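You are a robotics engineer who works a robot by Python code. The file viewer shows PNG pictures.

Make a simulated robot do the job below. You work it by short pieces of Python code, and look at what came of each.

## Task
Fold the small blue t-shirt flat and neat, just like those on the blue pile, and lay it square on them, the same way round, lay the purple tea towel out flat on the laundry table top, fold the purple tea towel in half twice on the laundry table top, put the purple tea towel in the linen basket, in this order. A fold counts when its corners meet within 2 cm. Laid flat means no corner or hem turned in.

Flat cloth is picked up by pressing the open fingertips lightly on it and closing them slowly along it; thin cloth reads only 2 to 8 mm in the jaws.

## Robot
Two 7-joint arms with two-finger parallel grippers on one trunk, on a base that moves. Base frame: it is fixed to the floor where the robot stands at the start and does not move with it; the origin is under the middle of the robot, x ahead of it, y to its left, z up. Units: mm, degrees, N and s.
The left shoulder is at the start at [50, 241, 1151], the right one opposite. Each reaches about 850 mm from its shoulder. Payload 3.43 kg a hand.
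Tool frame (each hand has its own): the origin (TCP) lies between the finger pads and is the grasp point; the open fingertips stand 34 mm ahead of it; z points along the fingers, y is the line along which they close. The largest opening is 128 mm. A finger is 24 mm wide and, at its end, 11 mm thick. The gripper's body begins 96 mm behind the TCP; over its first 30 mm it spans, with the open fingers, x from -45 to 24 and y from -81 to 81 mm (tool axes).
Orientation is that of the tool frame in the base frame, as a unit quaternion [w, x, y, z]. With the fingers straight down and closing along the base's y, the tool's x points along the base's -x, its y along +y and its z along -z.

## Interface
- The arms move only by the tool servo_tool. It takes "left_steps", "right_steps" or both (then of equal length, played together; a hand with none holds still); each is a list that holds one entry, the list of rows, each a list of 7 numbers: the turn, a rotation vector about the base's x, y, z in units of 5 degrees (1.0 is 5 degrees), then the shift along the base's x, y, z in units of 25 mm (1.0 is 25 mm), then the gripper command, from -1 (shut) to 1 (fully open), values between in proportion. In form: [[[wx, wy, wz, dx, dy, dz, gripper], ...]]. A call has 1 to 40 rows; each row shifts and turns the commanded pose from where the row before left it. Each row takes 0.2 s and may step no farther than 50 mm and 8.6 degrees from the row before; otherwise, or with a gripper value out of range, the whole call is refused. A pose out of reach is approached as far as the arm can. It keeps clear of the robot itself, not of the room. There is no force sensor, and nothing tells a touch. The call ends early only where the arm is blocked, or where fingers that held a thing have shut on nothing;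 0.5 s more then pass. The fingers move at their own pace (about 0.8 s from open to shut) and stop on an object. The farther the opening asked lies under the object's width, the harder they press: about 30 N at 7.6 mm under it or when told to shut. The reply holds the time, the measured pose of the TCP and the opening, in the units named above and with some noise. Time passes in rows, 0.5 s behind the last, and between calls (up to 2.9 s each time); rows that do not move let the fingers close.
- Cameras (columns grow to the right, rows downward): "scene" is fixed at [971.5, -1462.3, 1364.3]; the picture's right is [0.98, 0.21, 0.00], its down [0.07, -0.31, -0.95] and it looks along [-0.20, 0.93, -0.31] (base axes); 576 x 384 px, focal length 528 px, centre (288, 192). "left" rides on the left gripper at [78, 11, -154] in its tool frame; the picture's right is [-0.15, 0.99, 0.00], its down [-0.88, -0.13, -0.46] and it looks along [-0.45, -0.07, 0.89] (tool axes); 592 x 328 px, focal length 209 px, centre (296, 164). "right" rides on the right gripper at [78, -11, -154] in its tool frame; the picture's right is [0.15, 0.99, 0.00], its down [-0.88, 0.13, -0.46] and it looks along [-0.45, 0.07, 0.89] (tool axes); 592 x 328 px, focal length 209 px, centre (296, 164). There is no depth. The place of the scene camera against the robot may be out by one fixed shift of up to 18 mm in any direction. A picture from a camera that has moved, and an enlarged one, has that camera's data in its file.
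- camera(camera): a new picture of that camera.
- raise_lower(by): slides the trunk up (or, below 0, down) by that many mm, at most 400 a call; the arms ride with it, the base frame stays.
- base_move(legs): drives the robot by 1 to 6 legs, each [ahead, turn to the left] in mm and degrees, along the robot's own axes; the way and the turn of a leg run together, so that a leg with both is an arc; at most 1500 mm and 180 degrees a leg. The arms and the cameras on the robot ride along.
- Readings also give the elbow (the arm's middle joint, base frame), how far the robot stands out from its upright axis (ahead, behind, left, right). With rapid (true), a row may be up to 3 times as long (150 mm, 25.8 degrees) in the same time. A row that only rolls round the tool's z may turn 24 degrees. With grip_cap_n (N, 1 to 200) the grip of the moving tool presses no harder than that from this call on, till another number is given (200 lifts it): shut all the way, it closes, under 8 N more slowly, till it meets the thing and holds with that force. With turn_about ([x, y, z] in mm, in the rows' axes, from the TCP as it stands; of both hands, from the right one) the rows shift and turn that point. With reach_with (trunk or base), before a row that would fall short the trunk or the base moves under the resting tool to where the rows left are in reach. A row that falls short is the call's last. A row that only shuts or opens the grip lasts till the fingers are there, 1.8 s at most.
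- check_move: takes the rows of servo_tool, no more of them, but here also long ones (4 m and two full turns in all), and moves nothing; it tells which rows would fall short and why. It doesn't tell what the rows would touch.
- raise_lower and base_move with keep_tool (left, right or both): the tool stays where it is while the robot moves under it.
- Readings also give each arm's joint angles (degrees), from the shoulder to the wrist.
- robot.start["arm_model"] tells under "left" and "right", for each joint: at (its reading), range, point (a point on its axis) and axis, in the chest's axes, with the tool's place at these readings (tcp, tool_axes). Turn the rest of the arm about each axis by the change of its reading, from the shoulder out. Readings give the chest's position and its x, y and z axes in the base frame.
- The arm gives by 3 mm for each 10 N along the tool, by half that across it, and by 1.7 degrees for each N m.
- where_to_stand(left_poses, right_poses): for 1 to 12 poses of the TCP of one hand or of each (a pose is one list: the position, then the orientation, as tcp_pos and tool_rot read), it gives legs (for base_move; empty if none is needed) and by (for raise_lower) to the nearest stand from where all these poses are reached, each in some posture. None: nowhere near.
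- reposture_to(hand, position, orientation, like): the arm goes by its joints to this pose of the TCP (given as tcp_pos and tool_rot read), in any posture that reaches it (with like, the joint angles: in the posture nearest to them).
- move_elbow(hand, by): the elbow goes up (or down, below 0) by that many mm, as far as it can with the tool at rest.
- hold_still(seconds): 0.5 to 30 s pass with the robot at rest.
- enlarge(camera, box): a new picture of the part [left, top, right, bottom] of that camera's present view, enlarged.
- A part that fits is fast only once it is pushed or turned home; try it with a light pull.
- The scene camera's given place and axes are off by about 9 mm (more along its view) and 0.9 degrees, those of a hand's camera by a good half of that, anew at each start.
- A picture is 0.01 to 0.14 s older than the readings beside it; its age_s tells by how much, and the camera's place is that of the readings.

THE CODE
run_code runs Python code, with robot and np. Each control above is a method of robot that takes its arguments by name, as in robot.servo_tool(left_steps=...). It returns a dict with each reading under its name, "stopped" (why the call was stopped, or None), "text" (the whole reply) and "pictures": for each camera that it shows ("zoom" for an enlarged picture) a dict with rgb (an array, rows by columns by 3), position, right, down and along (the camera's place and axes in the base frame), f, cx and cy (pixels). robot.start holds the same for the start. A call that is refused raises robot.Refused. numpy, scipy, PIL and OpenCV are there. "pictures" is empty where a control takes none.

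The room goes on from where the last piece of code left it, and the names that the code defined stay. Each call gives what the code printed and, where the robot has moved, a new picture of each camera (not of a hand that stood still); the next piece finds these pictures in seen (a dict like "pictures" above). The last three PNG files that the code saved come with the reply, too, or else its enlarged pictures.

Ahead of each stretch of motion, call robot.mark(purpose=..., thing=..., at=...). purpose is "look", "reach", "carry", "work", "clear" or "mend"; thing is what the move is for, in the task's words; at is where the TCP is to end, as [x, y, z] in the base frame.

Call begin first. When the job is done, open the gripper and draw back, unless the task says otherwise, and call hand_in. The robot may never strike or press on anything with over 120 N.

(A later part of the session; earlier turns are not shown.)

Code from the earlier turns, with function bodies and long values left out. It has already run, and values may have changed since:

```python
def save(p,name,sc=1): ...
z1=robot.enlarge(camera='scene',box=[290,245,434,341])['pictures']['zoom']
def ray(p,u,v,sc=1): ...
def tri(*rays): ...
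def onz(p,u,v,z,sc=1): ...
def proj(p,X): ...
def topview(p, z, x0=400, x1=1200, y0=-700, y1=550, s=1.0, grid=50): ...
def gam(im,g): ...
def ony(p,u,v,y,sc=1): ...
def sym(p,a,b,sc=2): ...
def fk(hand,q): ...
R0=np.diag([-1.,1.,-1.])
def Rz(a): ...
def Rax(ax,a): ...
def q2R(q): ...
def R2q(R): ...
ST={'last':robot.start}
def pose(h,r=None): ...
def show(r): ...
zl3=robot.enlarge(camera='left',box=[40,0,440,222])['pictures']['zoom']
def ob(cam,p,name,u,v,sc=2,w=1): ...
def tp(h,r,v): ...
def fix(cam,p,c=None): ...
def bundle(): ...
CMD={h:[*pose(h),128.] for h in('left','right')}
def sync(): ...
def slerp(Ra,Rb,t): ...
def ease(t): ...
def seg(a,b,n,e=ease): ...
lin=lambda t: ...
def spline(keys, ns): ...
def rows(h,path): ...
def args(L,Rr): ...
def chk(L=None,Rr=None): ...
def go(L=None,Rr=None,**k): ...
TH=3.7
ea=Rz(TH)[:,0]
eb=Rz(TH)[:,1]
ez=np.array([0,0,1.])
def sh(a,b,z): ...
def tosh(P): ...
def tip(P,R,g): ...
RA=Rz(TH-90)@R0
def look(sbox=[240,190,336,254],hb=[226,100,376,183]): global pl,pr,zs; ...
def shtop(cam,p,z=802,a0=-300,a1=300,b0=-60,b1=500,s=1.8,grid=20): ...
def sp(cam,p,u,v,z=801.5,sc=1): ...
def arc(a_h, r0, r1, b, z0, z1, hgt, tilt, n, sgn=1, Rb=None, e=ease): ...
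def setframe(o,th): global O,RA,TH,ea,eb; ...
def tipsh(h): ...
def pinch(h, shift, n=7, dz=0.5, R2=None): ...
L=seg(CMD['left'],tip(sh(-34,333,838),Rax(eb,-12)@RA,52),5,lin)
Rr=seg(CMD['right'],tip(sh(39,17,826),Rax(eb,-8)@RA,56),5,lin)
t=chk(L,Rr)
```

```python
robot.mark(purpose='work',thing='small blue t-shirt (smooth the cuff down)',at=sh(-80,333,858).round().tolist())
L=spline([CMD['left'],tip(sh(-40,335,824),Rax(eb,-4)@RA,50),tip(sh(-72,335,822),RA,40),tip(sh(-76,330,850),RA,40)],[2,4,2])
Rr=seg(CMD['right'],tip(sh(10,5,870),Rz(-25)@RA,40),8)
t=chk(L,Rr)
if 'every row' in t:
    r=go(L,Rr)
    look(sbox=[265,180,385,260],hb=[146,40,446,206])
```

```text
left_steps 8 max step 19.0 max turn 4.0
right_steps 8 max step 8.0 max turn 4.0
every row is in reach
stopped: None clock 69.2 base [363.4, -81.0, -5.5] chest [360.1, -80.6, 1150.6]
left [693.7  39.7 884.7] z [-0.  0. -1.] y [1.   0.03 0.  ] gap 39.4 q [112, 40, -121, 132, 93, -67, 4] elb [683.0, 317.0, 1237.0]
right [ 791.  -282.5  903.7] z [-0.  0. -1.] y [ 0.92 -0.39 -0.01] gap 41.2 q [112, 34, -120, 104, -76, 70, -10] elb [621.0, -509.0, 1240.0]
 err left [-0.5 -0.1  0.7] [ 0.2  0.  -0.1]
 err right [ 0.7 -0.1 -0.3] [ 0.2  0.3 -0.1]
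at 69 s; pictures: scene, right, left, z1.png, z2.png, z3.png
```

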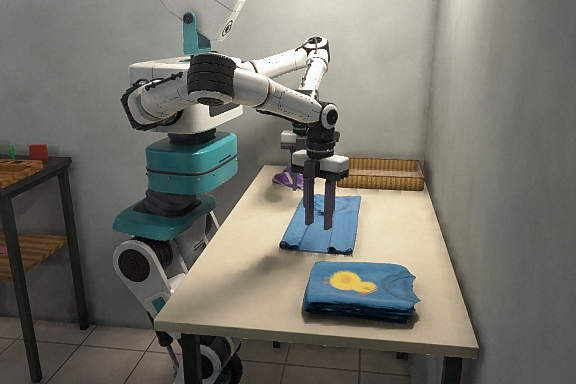

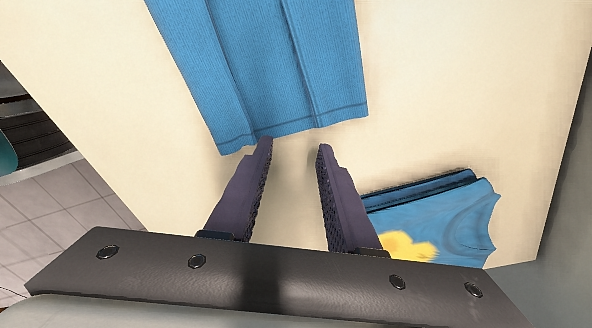

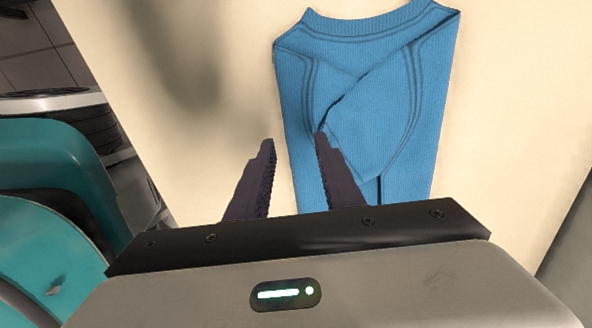

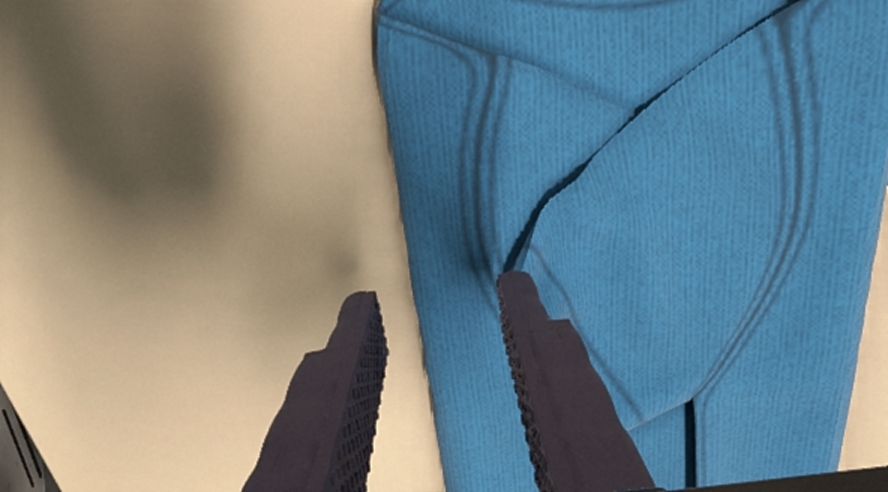

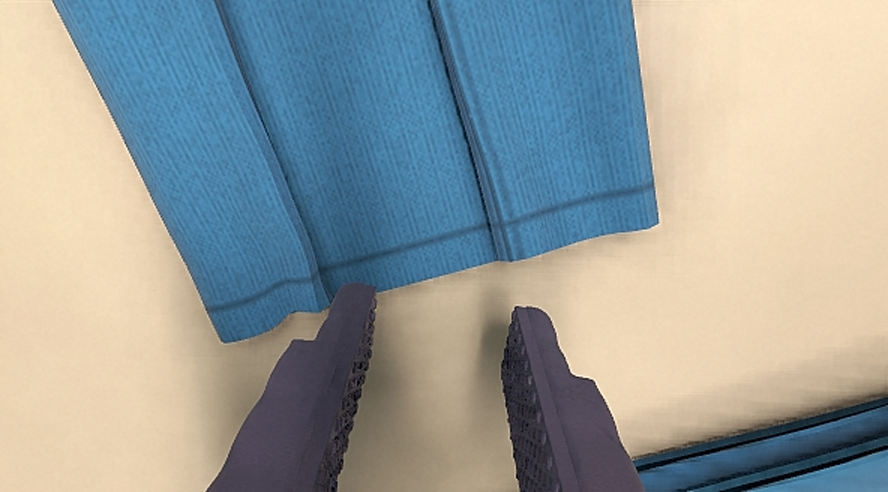

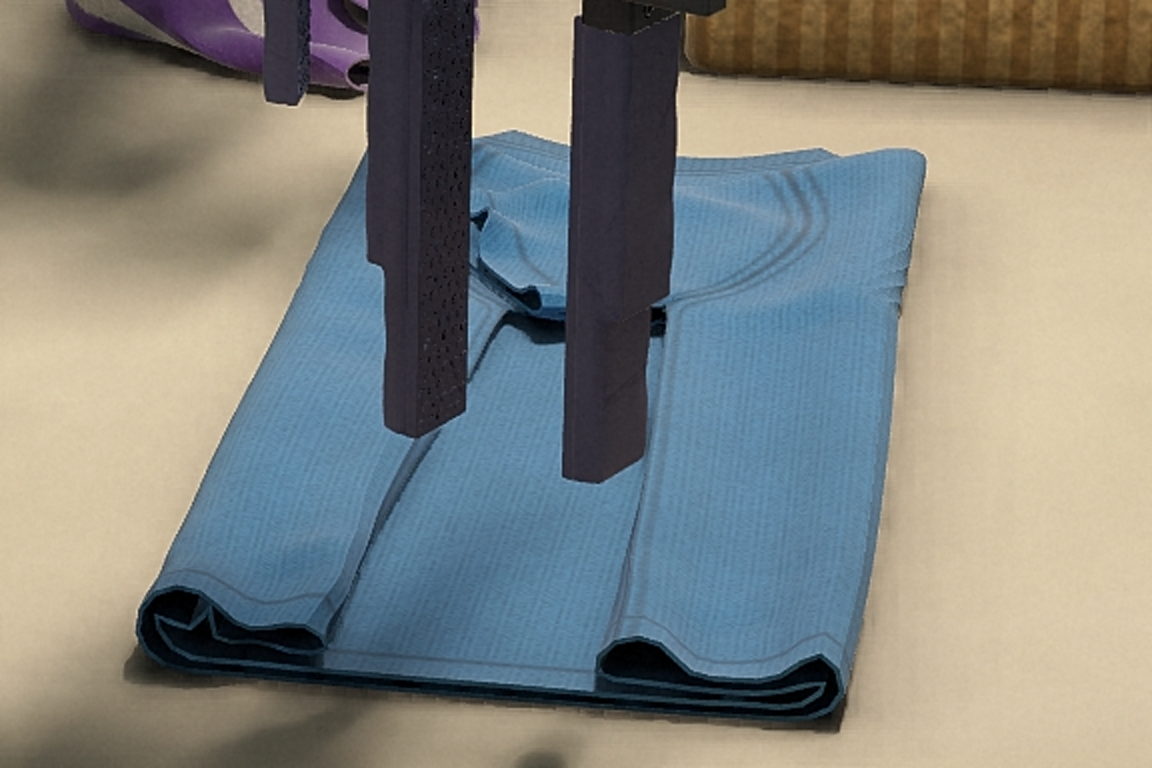

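```python
RB=Rz(TH-180)@R0
RBn=Rax(eb,-17)@RB
print(RBn.round(2))
L=spline([CMD['left'],tip(sh(30,200,890),Rz(-45)@RA,38),tip(sh(66,40,865),Rz(-85)@RA,38),tip(sh(66,26,840),RB,38)],[6,6,3])
Rr=spline([CMD['right'],tip(sh(-50,20,868),Rax(eb,-14)@Rz(-70)@RA,38),tip(sh(-58,26,850),RBn,38),tip(sh(-58,26,840),RBn,38)],[7,5,3])
def arcb(a,b0,b1,z0,z1,hgt,Ra,Rb,n,e=ease):
    out=[]
    for i in range(1,n+1):
        t=e(i/n);th=np.pi*t
        out.append(tip(sh(a,(b0+b1)/2-(b1-b0)/2*np.cos(th),z0+(z1-z0)*t+hgt*np.sin(th)),slerp(Ra,Rb,t),0))
    return out
L2=[tip(sh(66,40,805),RB,0)]+arcb(66,42,385,806,838,135,RB,Rax(ea,-28)@RB,18)
R2=[tip(sh(-58,40,808),RBn,0)]+arcb(-58,42,385,809,838,135,RBn,Rax(ea,-18)@Rax(eb,-11)@RB,18)
print(L2[-1][1][:,2],R2[-1][1][:,2])
chk(L+L2,Rr+R2)
```

```text
[[ 0.96  0.03  0.29]
 [ 0.03 -1.    0.01]
 [ 0.29  0.   -0.96]]
[ 0.01474646 -0.46923991 -0.88294759] [ 0.20024297 -0.29719635 -0.93358293]
left_steps 34 max step 38.5 max turn 7.5
right_steps 34 max step 38.1 max turn 6.7
left hand would fall short: row 14, 15 (row 14: the arm would meet the robot's body; short by 10.0 mm and 2.0 degrees; another posture of the arm reaches the last pose; with reach_with the robot looks for a place from which the rows are in reach)
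right hand would fall short: row 28, 29, 30, 31, 32, 33, 34 (row 28: the arm would meet the robot's body; short by 23.0 mm and 1.0 degrees; no clear posture reaches the last pose from here; with reach_with the robot looks for a place from which the rows are in reach)
at 69 s; pictures: scene
```

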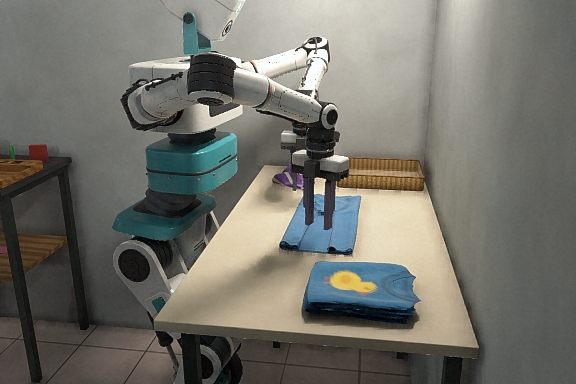

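```python
def basepose(): 
    c=ST['last']['chest position'];return np.array([c[0],c[1],0.]),ST['last']['robot x, y, heading'][2]
def c2w(p,R):
    o,h=basepose();return o+Rz(h)@np.array(p,float),Rz(h)@R
import re
def probe(h,p,R,n=8):
    P,Q=c2w(p,R);path=seg(CMD[h],(P,Q,38),n,lin)
    kw={h+'_steps':[rows(h,path)]}
    return robot.check_move(**kw)['text']
import time
t0=time.time()
for x in (330,400,470):
    for y in (-60,-100,-140):
        t=probe('left',[x,y,842],Rz(-170)@R0);print(x,y,t[:260])
print(time.time()-t0)
```

```text
330 -60 every row is in reach
330 -100 every row is in reach
330 -140 every row is in reach
400 -60 every row is in reach
400 -100 left hand would fall short: row 8 (row 8: the arm would meet the other arm; short by 23.0 mm and 7.0 degrees; the last pose is in reach with the trunk moved by -50.0 mm; with reach_with the robot looks for a place from which the rows are in reach)
400 -140 left hand would fall short: row 7, 8 (row 7: the arm would meet the other arm; short by 24.0 mm and 6.0 degrees; no clear posture reaches the last pose from here; it does with the base 100.0 mm ahead and 0.0 to the left; it does with the tool turned by [-10.0,
470 -60 left hand would fall short: row 7, 8 (row 7: the arm would meet the other arm; short by 12.0 mm and 4.0 degrees; the last pose is in reach with the trunk moved by -100.0 mm; with reach_with the robot looks for a place from which the rows are in reach)
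470 -100 left hand would fall short: row 6, 7, 8 (row 6: the arm would meet the other arm; short by 8.0 mm and 2.0 degrees; no clear posture reaches the last pose from here; it does with the base 100.0 mm ahead and 0.0 to the left and the trunk moved by -150.0; it does
470 -140 left hand would fall short: row 6, 7, 8 (row 6: the arm would meet the other arm; short by 31.0 mm and 8.0 degrees; no clear posture reaches the last pose from here; it does with the base 200.0 mm ahead and 0.0 to the left; it does with the tool turned by [-30
1.1187288761138916
at 69 s; pictures: scene
```

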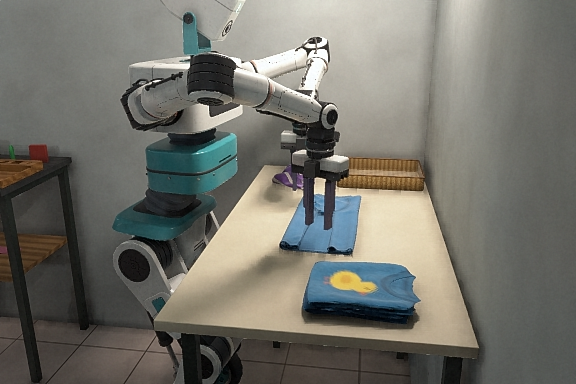

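```python
def vmap(ps,b):
    o,h=basepose();M=Rz(h-b[2]);dz=b[3] if len(b)>3 else 0
    return [(o+M@(np.array(p)-np.array([b[0],b[1],dz])),M@R,g) for p,R,g in ps]
def vchk(L,Rr,short=True):
    t=robot.check_move(**args(L,Rr))['text']
    if short:
        t=re.sub(r'; with reach_with[^)]*','',t);t=t.replace('would fall short','').replace('\n',' | ')
    return t
def reachboth(pl_,pr_,b,n=10):
    l=vmap([pl_],b)[0];r_=vmap([pr_],b)[0]
    up=lambda p:(p[0]+30*ez,p[1],p[2])
    return vchk(seg(CMD['left'],up(l),n,lin)+[l],seg(CMD['right'],up(r_),n,lin)+[r_])
for b in [(360,-81,-5.5),(355,-80,-10),(345,-80,-14),(335,-80,-20),(320,-78,-25)]:
    for tl in (10,17):
        print(b,tl,reachboth(tip(sh(64,26,805),RB,38),tip(sh(-58,26,808),Rax(eb,-tl)@RB,38),b)[:230])
print()
for b in [(360,-81,-5.5),(360,-81,2),(355,-80,8),(345,-80,15),(335,-80,22)]:
    for tl in (0,15):
        print(b,tl,reachboth(tip(sh(64,390,838),Rax(ea,-25)@RB,0),tip(sh(-58,390,838),Rax(ea,tl)@Rax(eb,-5)@RB,0),b)[:230])
```

```text
(360, -81, -5.5) 10 left hand : row 8, 9, 10, 11 (row 8: the arm would meet the other arm; short by 19.0 mm and 5.0 degrees; no clear posture reaches the last pose from here; it does with the base 200.0 mm ahead and 0.0 to the left; it does with the 
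(360, -81, -5.5) 17 left hand : row 10, 11 (row 10: the arm would meet the robot's body; short by 8.0 mm and 2.0 degrees; no clear posture reaches the last pose from here; it does with the base 200.0 mm ahead and 0.0 to the left; it does with the too
(355, -80, -10) 10 every row is in reach
(355, -80, -10) 17 every row is in reach
(345, -80, -14) 10 every row is in reach
(345, -80, -14) 17 every row is in reach
(335, -80, -20) 10 every row is in reach
(335, -80, -20) 17 every row is in reach
(320, -78, -25) 10 every row is in reach
(320, -78, -25) 17 every row is in reach

(360, -81, -5.5) 0 right hand : row 10, 11 (row 10: the arm would meet the robot's body; short by 39.0 mm and 6.0 degrees; no clear posture reaches the last pose from here)
(360, -81, -5.5) 15 every row is in reach
(360, -81, 2) 0 every row is in reach
(360, -81, 2) 15 every row is in reach
(355, -80, 8) 0 every row is in reach
(355, -80, 8) 15 every row is in reach
(345, -80, 15) 0 every row is in reach
(345, -80, 15) 15 every row is in reach
(335, -80, 22) 0 every row is in reach
(335, -80, 22) 15 every row is in reach
at 69 s; pictures: scene
```

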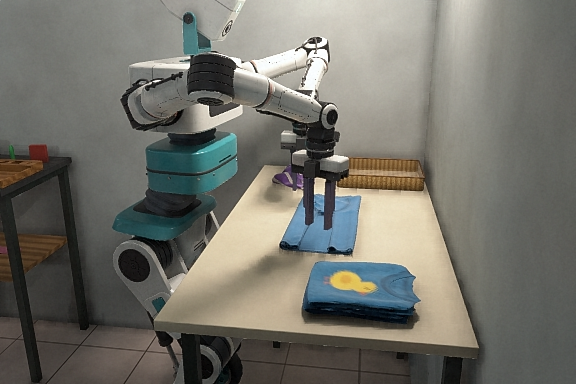

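```python
robot.mark(purpose='reach',thing='small blue t-shirt (hem corners)',at=sh(64,26,840).round().tolist())
r=robot.base_move(legs=[[-12,-6]]);show(r);sync()
print(tipsh('left'),tipsh('right'))
RBn=Rax(eb,-12)@RB
L=spline([CMD['left'],tip(sh(30,180,885),Rz(-48)@RA,38),tip(sh(64,40,860),Rz(-85)@RA,38),tip(sh(64,26,835),RB,38)],[6,6,3])
Rr=spline([CMD['right'],tip(sh(-50,10,862),Rax(eb,-12)@Rz(-75)@RA,38),tip(sh(-58,24,848),RBn,38),tip(sh(-58,24,838),RBn,38)],[7,5,3])
t=chk(L,Rr)
if 'every row' in t:
    r=go(L,Rr)
    look(sbox=[265,200,365,267],hb=[176,70,416,203])
```

```text
stopped: None clock 70.4 base [348.1, -80.3, -11.5] chest [348.2, -79.2, 1150.6]
left [693.    5.4 884.3] z [ 0.  0. -1.] y [ 1.   -0.07 -0.  ] gap 39.4 q [112, 40, -121, 132, 93, -67, 4] elb [712.0, 282.0, 1236.0]
right [ 755.2 -325.8  903.9] z [-0.  0. -1.] y [ 0.87 -0.49 -0.01] gap 41.2 q [112, 34, -120, 104, -76, 70, -10] elb [562.0, -534.0, 1240.0]
[-78.2 295.8 850.3] [-26.6 -37.2 869.9]
left_steps 15 max step 31.1 max turn 7.0
right_steps 15 max step 10.6 max turn 6.5
every row is in reach
stopped: None clock 73.9 base [348.0, -80.3, -11.5] chest [348.3, -79.1, 1150.7]
left [ 843.8 -259.2  868.9] z [-0.  0. -1.] y [ 0.03 -1.   -0.  ] gap 39.4 q [92, -11, -106, 49, 103, -79, -108] elb [725.0, 11.0, 1157.0]
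right [ 714.5 -265.3  871.2] z [ 0.21  0.   -0.98] y [ 0.03 -1.    0.01] gap 38.3 q [113, 30, -124, 123, -98, 58, 80] elb [577.0, -514.0, 1247.0]
 err left [ 0.1  0.5 -0.1] [ 0.1  0.1 -0.2]
 err right [-0.2  0.4 -0.1] [-0.3 -0.1  0. ]
at 74 s; pictures: scene, right, left, z1.png, z2.png, z3.png
```

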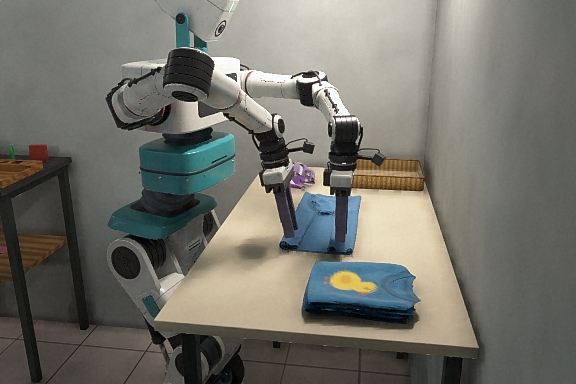

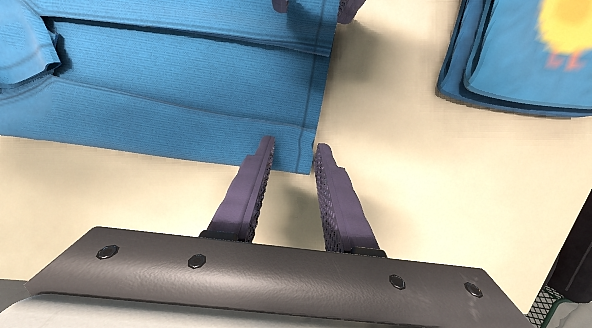

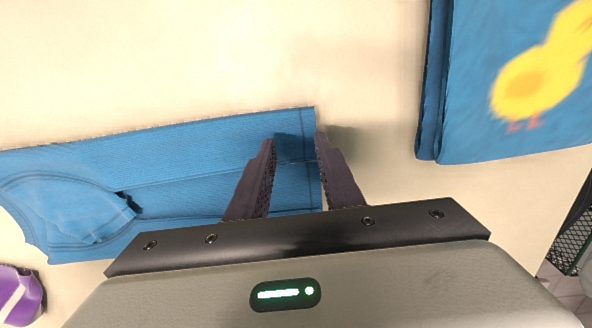

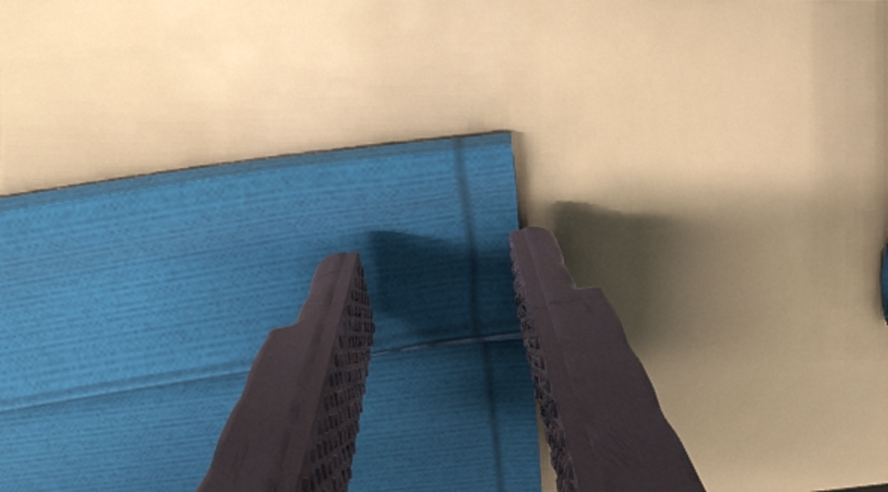

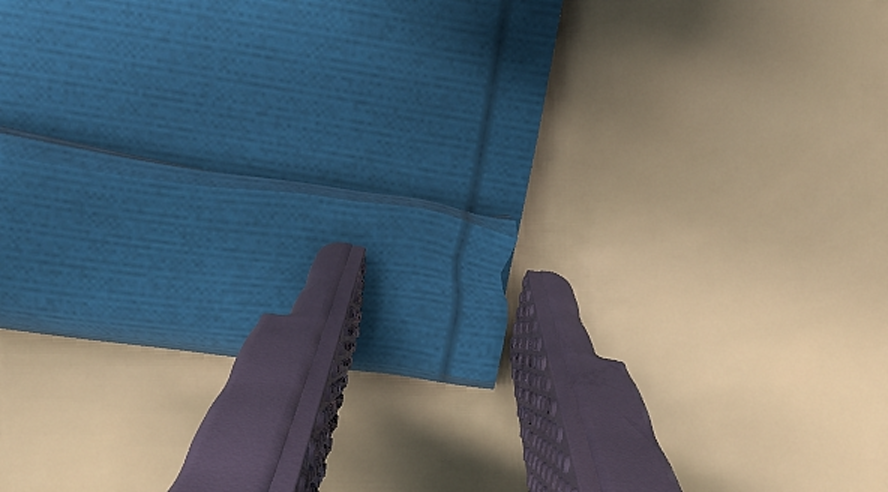

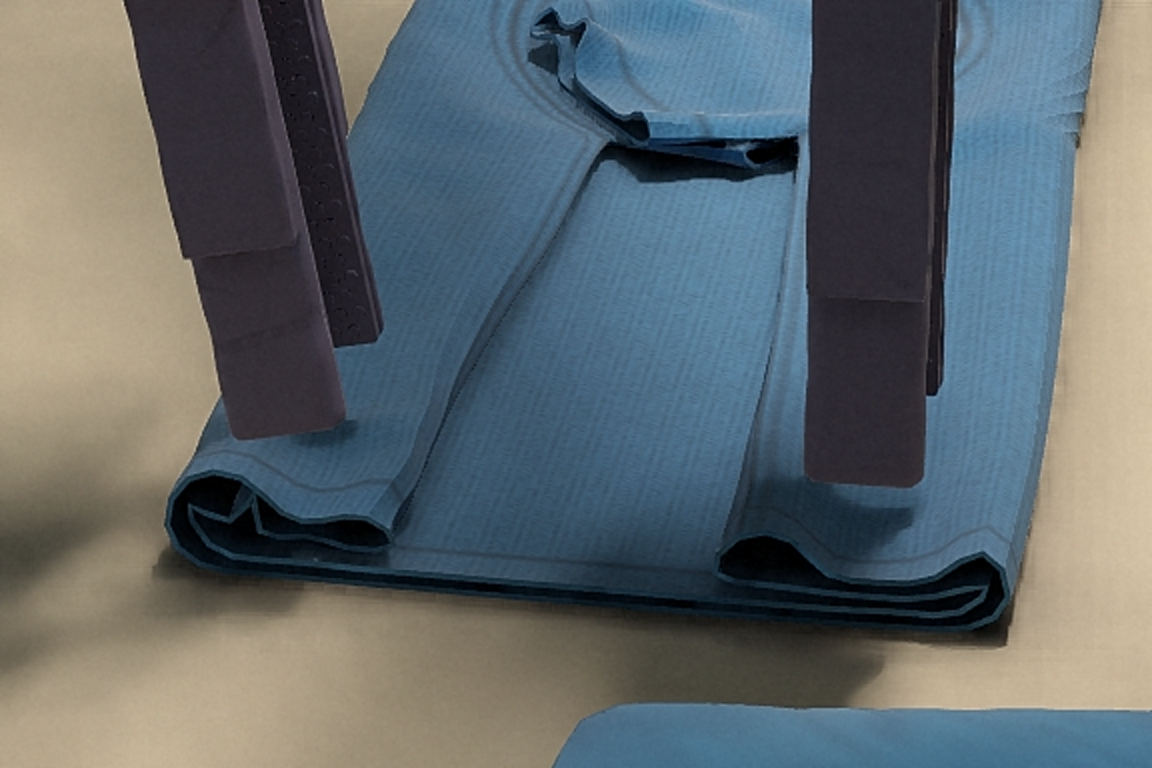

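```python
pileL=robot.camera(camera='left')['pictures']['left'];pileR=robot.camera(camera='right')['pictures']['right']
a=shtop('left',pileL,808,a0=-120,a1=140,b0=-40,b1=300,s=2);b=shtop('right',pileR,808,a0=-120,a1=140,b0=-40,b1=300,s=2)
save(np.hstack([a,b]),'z1.png')
a=topview(fix('left',pileL),833,x0=760,x1=1060,y0=-600,y1=-340,s=2,grid=20);b=topview(fix('scene',z1),833,x0=760,x1=1060,y0=-600,y1=-340,s=2,grid=20)
c=topview(fix('left',zl3),833,x0=760,x1=1060,y0=-600,y1=-340,s=2,grid=20)
save(np.hstack([a,b,c]),'z2.png')
```

```text
at 74 s; pictures: z1.png, z2.png
```

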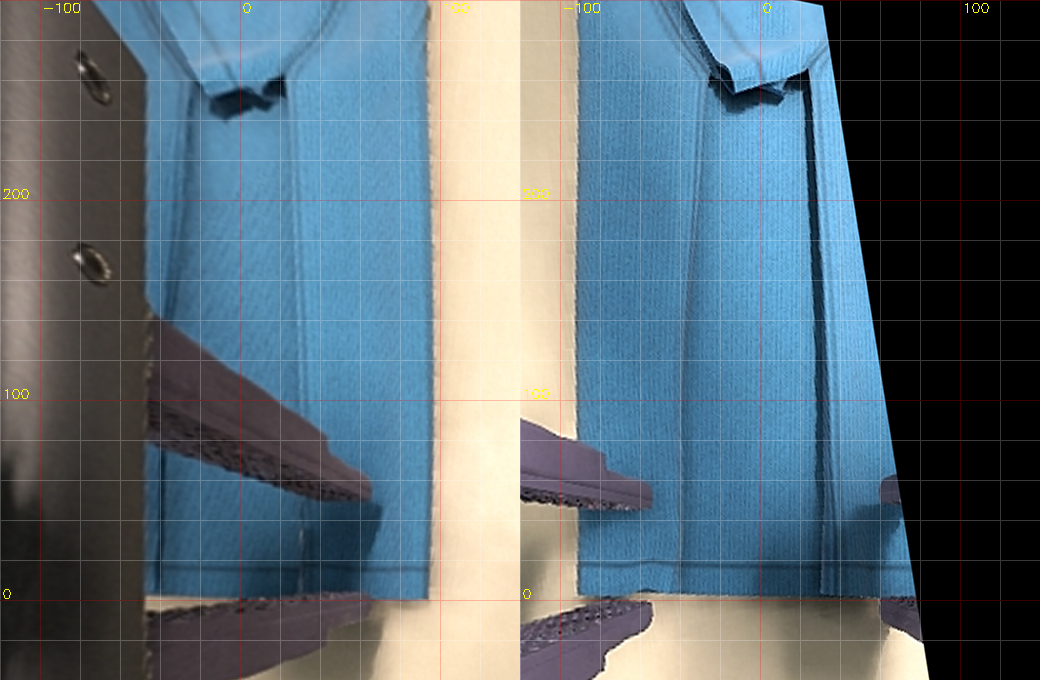

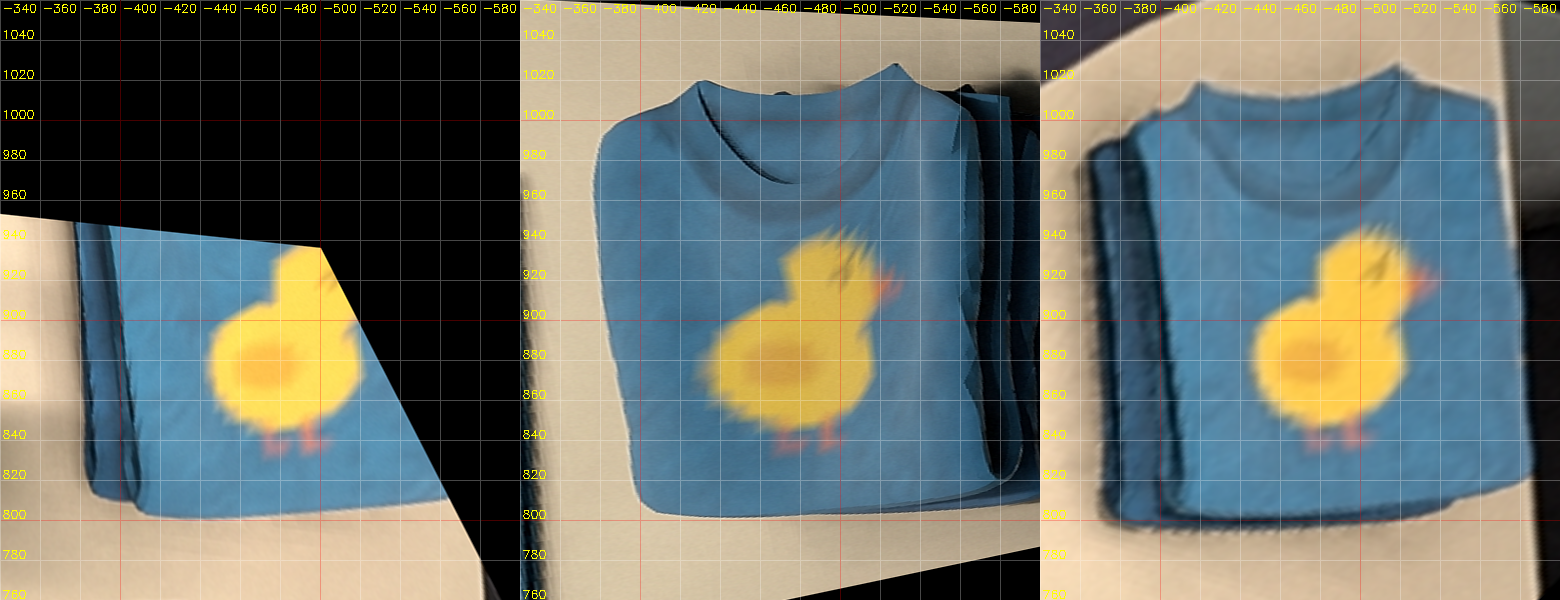

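```python
L=seg(CMD['left'],tip(sh(64,28,803),RB,38),4);Rr=seg(CMD['right'],tip(sh(-58,28,805),RBn,38),4)
r=go(L,Rr)
robot.mark(purpose='work',thing='small blue t-shirt (fold in half, hem to shoulders)',at=sh(64,390,870).round().tolist())
L=pinch('left',14*eb,dz=0.5);Rr=pinch('right',14*eb,dz=0.5)
r=go(L,Rr)
look(sbox=[265,200,365,267])
```

```text
stopped: None clock 75.2 base [348.0, -80.3, -11.5] chest [347.8, -79.0, 1150.8]
left [ 843.4 -258.1  838.6] z [ 0.  0. -1.] y [ 0.03 -1.    0.  ] gap 37.4 q [89, -11, -107, 48, 100, -77, -109] elb [724.0, 10.0, 1139.0]
right [ 714.6 -261.1  840. ] z [ 0.21  0.   -0.98] y [ 0.03 -1.    0.01] gap 38.3 q [108, 28, -126, 122, -104, 57, 83] elb [589.0, -507.0, 1227.0]
 err left [-0.2 -0.4  1.6] [ 0.   0.  -0.2]
 err right [0.  0.6 1.7] [-0.3 -0.2  0. ]
stopped: None clock 77.5 base [348.0, -80.3, -11.5] chest [348.1, -79.0, 1150.7]
left [ 843.2 -244.   838.7] z [ 0. -0. -1.] y [ 0.03 -1.    0.  ] gap 7.9 q [90, -8, -109, 53, 102, -75, -107] elb [731.0, 26.0, 1147.0]
right [ 714.3 -248.2  840.3] z [ 0.21  0.   -0.98] y [ 0.03 -1.    0.  ] gap 5.2 q [108, 25, -126, 121, -103, 56, 85] elb [597.0, -495.0, 1230.0]
 err left [ 0.  -0.3  1.2] [-0.1 -0.  -0.1]
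 err right [ 0.2 -0.4  1.5] [-0.2  0.1 -0.1]
at 78 s; pictures: scene, right, left, z1.png, z2.png, z3.png
```

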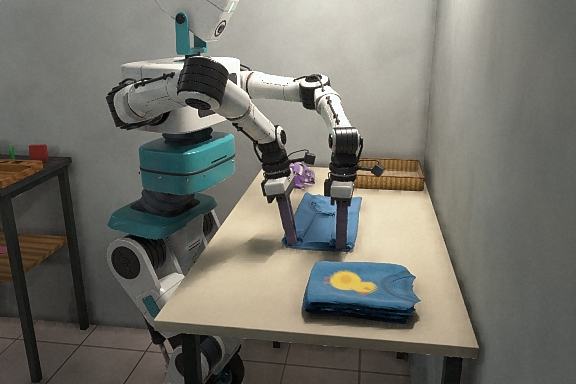

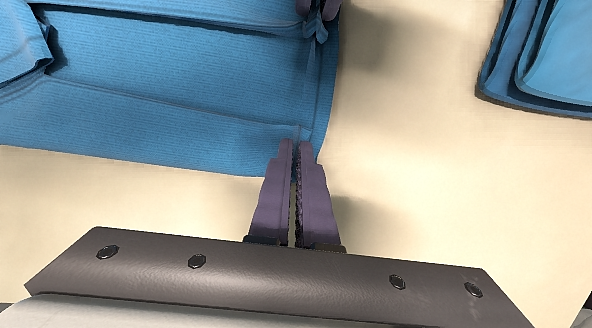

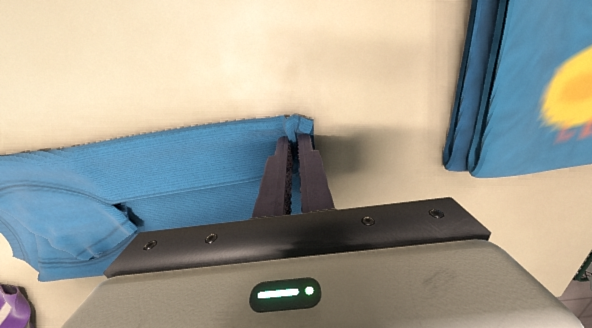

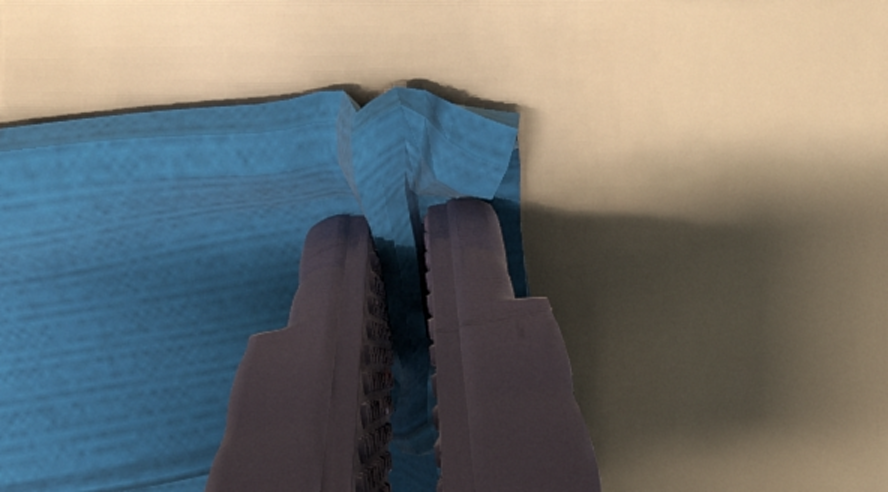

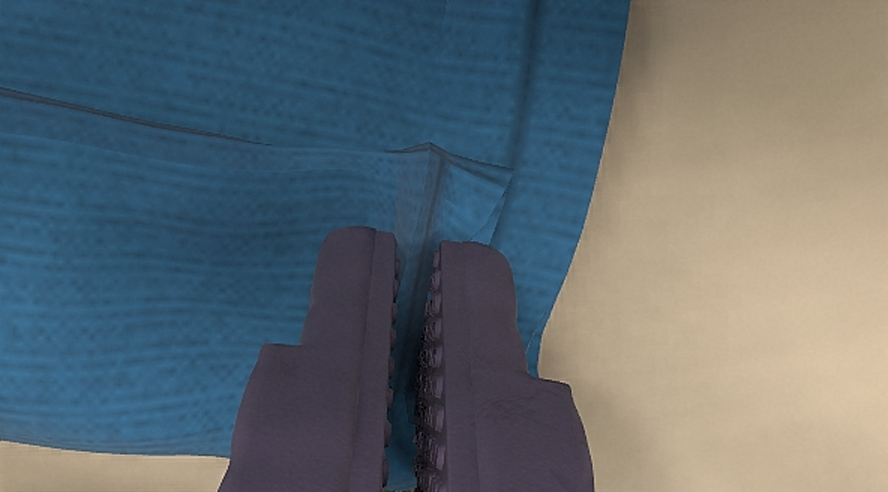

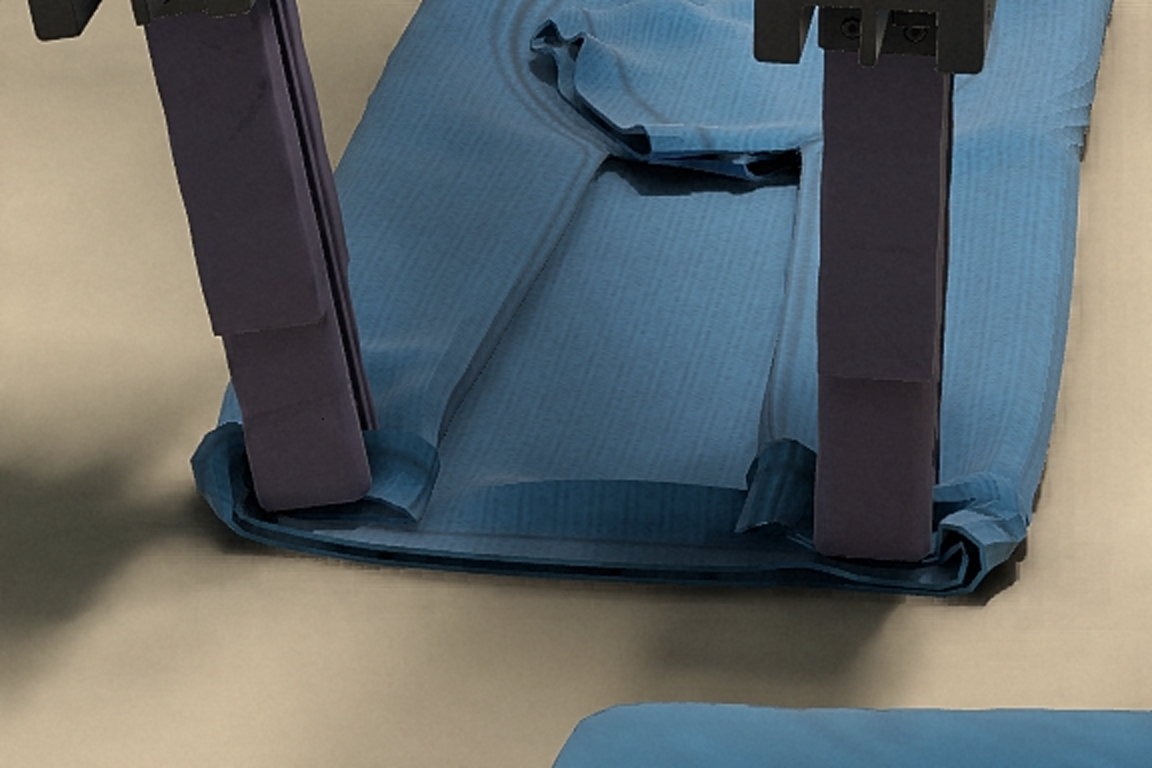

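```python
RLe=Rax(ea,-28)@RB;RRe=Rax(ea,-8)@Rax(eb,-8)@RB
LA=arcb(64,42,385,806,838,135,RB,RLe,18,lin);RAr=arcb(-58,42,385,808,838,135,RBn,RRe,18,lin)
L=LA[:8];Rr=RAr[:8]
t=chk(L,Rr)
if 'every row' in t:
    r=go(L,Rr)
    look(sbox=[255,160,405,260],hb=[96,20,456,220])
```

```text
left_steps 8 max step 30.8 max turn 1.6
right_steps 8 max step 30.2 max turn 0.5
every row is in reach
stopped: None clock 79.6 base [348.0, -80.3, -11.5] chest [348.4, -79.4, 1150.2]
left [838.3 -94.5 986.2] z [ 0.01 -0.21 -0.98] y [ 0.03 -0.98  0.21] gap 7.9 q [106, 32, -100, 95, 107, -76, -105] elb [733.0, 238.0, 1224.0]
right [ 709.8 -104.   987.7] z [ 0.18 -0.05 -0.98] y [ 0.03 -1.    0.06] gap 5.0 q [121, 2, -104, 106, -73, 73, 84] elb [613.0, -373.0, 1307.0]
 err left [-0.2  0.2 -0.2] [ 0. -0.  0.]
 err right [-0.9 -0.   0. ] [ 0.1 -0.1  0. ]
at 80 s; pictures: scene, right, left, z1.png, z2.png, z3.png
```

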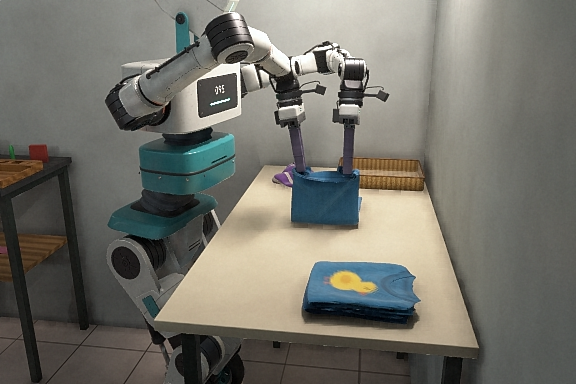

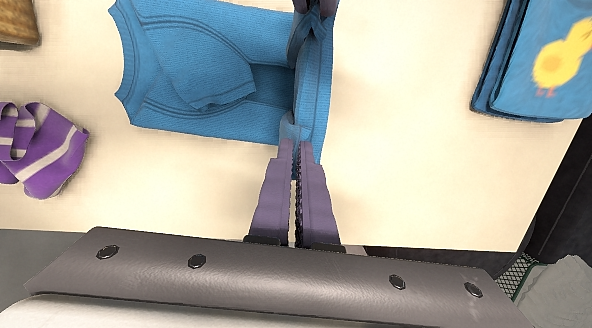

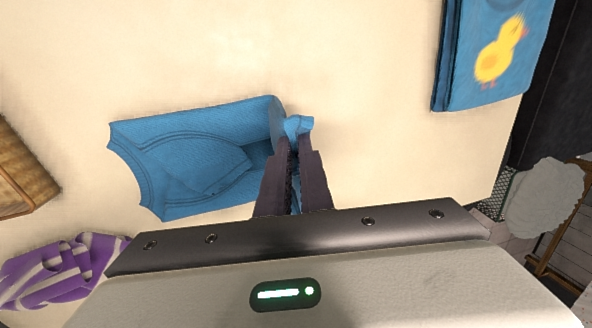

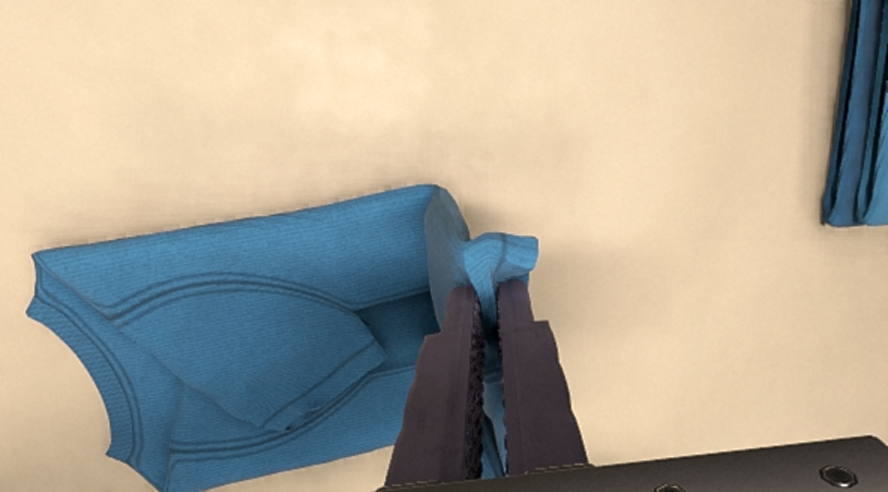

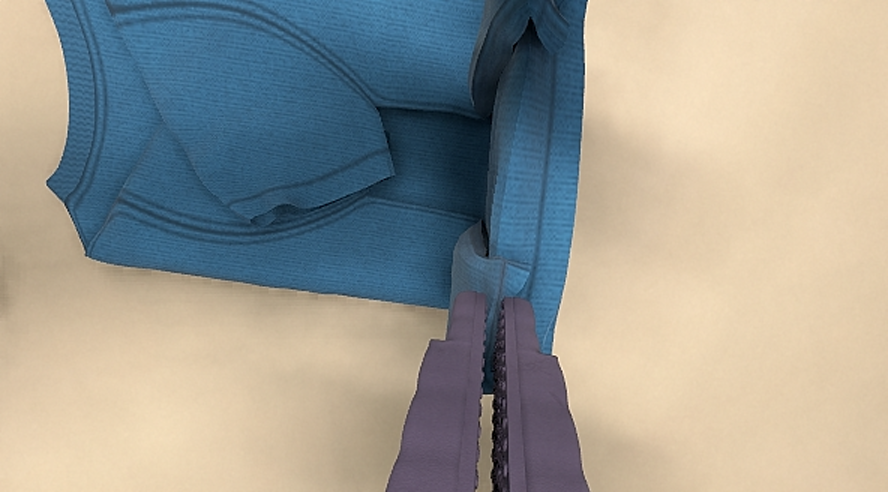

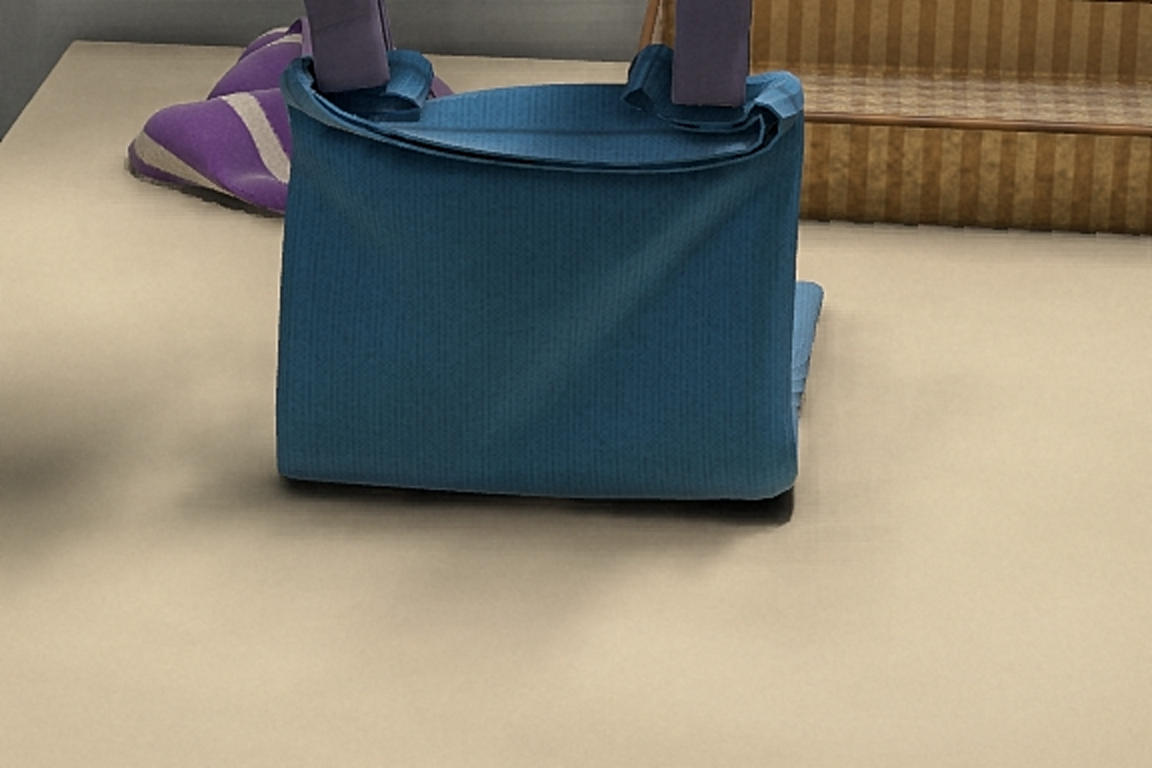

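```python
r=robot.base_move(legs=[[0,17]],keep_tool='both');show(r);sync()
pr=robot.camera(camera='right')['pictures']['right']
print(tipsh('left'),tipsh('right'))
save(shtop('right',pr,803,a0=-140,a1=140,b0=160,b1=490,s=2.5),'z1.png')
L=LA[8:];Rr=RAr[8:]
t=chk(L,Rr)
```

```text
stopped: None clock 83.4 base [353.3, -78.8, 5.3] chest [348.3, -79.3, 1150.4]
left [838.2 -95.4 986. ] z [ 0.   -0.22 -0.98] y [ 0.03 -0.98  0.22] gap 7.9 q [103, 6, -96, 74, 110, -78, -118] elb [676.0, 209.0, 1217.0]
right [ 710.8 -104.6  987.7] z [ 0.18 -0.05 -0.98] y [ 0.03 -1.    0.06] gap 5.0 q [126, 19, -110, 120, -73, 73, 96] elb [675.0, -375.0, 1319.0]
[ 63.6 182.9 952.8] [-57.9 183.1 954.3]
left_steps 10 max step 31.6 max turn 1.6
right_steps 10 max step 30.9 max turn 0.5
right hand would fall short: row 9, 10 (row 9: the arm would meet the robot's body; short by 6.0 mm and 0.0 degrees; no clear posture reaches the last pose from here; it does with the tool turned by [15.0, 1.0, 2.0] degrees about the base axes; with reach_with the robot looks for a place from which the rows are in reach)
at 84 s; pictures: scene, z1.png
```

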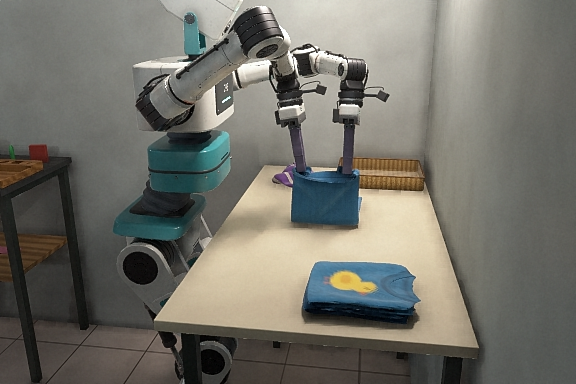

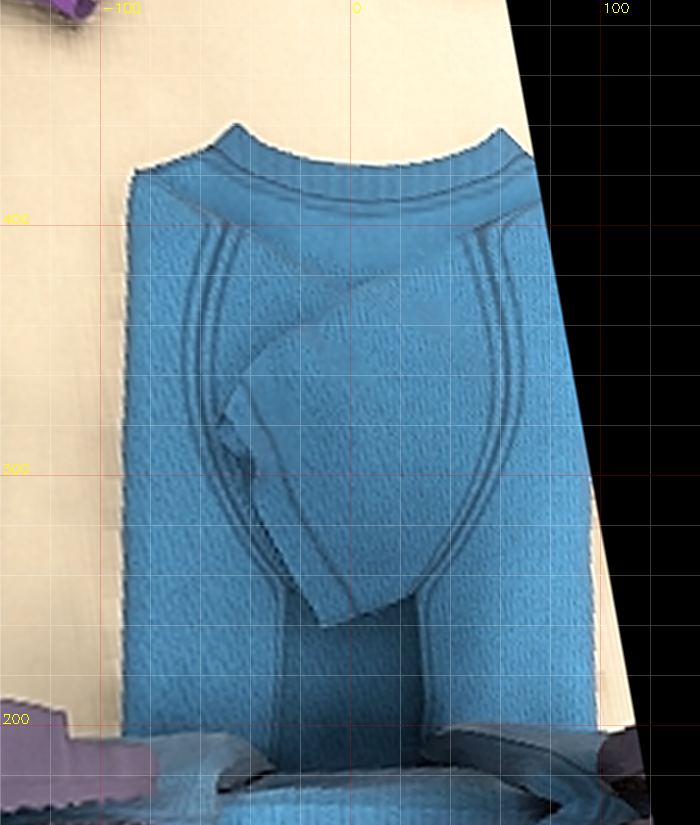

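```python
RRe=Rax(ea,-3)@Rax(eb,-5)@RB
L=spline([CMD['left'],tip(sh(66,270,948),Rax(ea,-18)@RB,0),tip(sh(68,348,898),Rax(ea,-25)@RB,0),tip(sh(68,378,838),RLe,0)],[3,4,4])
Rr=spline([CMD['right'],tip(sh(-56,270,948),Rax(ea,-3)@Rax(eb,-8)@RB,0),tip(sh(-54,348,898),RRe,0),tip(sh(-54,378,838),RRe,0)],[3,4,4])
t=chk(L,Rr)
if 'every row' in t:
    r=go(L,Rr)
    look(sbox=[270,170,390,250],hb=[146,40,446,206])
```

```text
left_steps 11 max step 33.1 max turn 1.8
right_steps 11 max step 31.9 max turn 0.8
every row is in reach
stopped: None clock 86.2 base [353.3, -78.8, 5.4] chest [348.3, -79.3, 1150.5]
left [836.  108.1 868.2] z [ 0.01 -0.46 -0.89] y [ 0.03 -0.89  0.46] gap 7.7 q [85, 44, -96, 88, 110, -64, -147] elb [590.0, 389.0, 1128.0]
right [711.   90.5 871.4] z [ 0.09 -0.05 -0.99] y [ 0.03 -1.    0.05] gap 5.0 q [103, -17, -112, 79, -76, 72, 94] elb [695.0, -180.0, 1210.0]
 err left [-0.1 -0.1  0.2] [ 0.3 -0.1 -0.1]
 err right [-0.6  0.4 -0.4] [ 0.2 -0.1  0.1]
at 86 s; pictures: scene, right, left, z1.png, z2.png, z3.png
```

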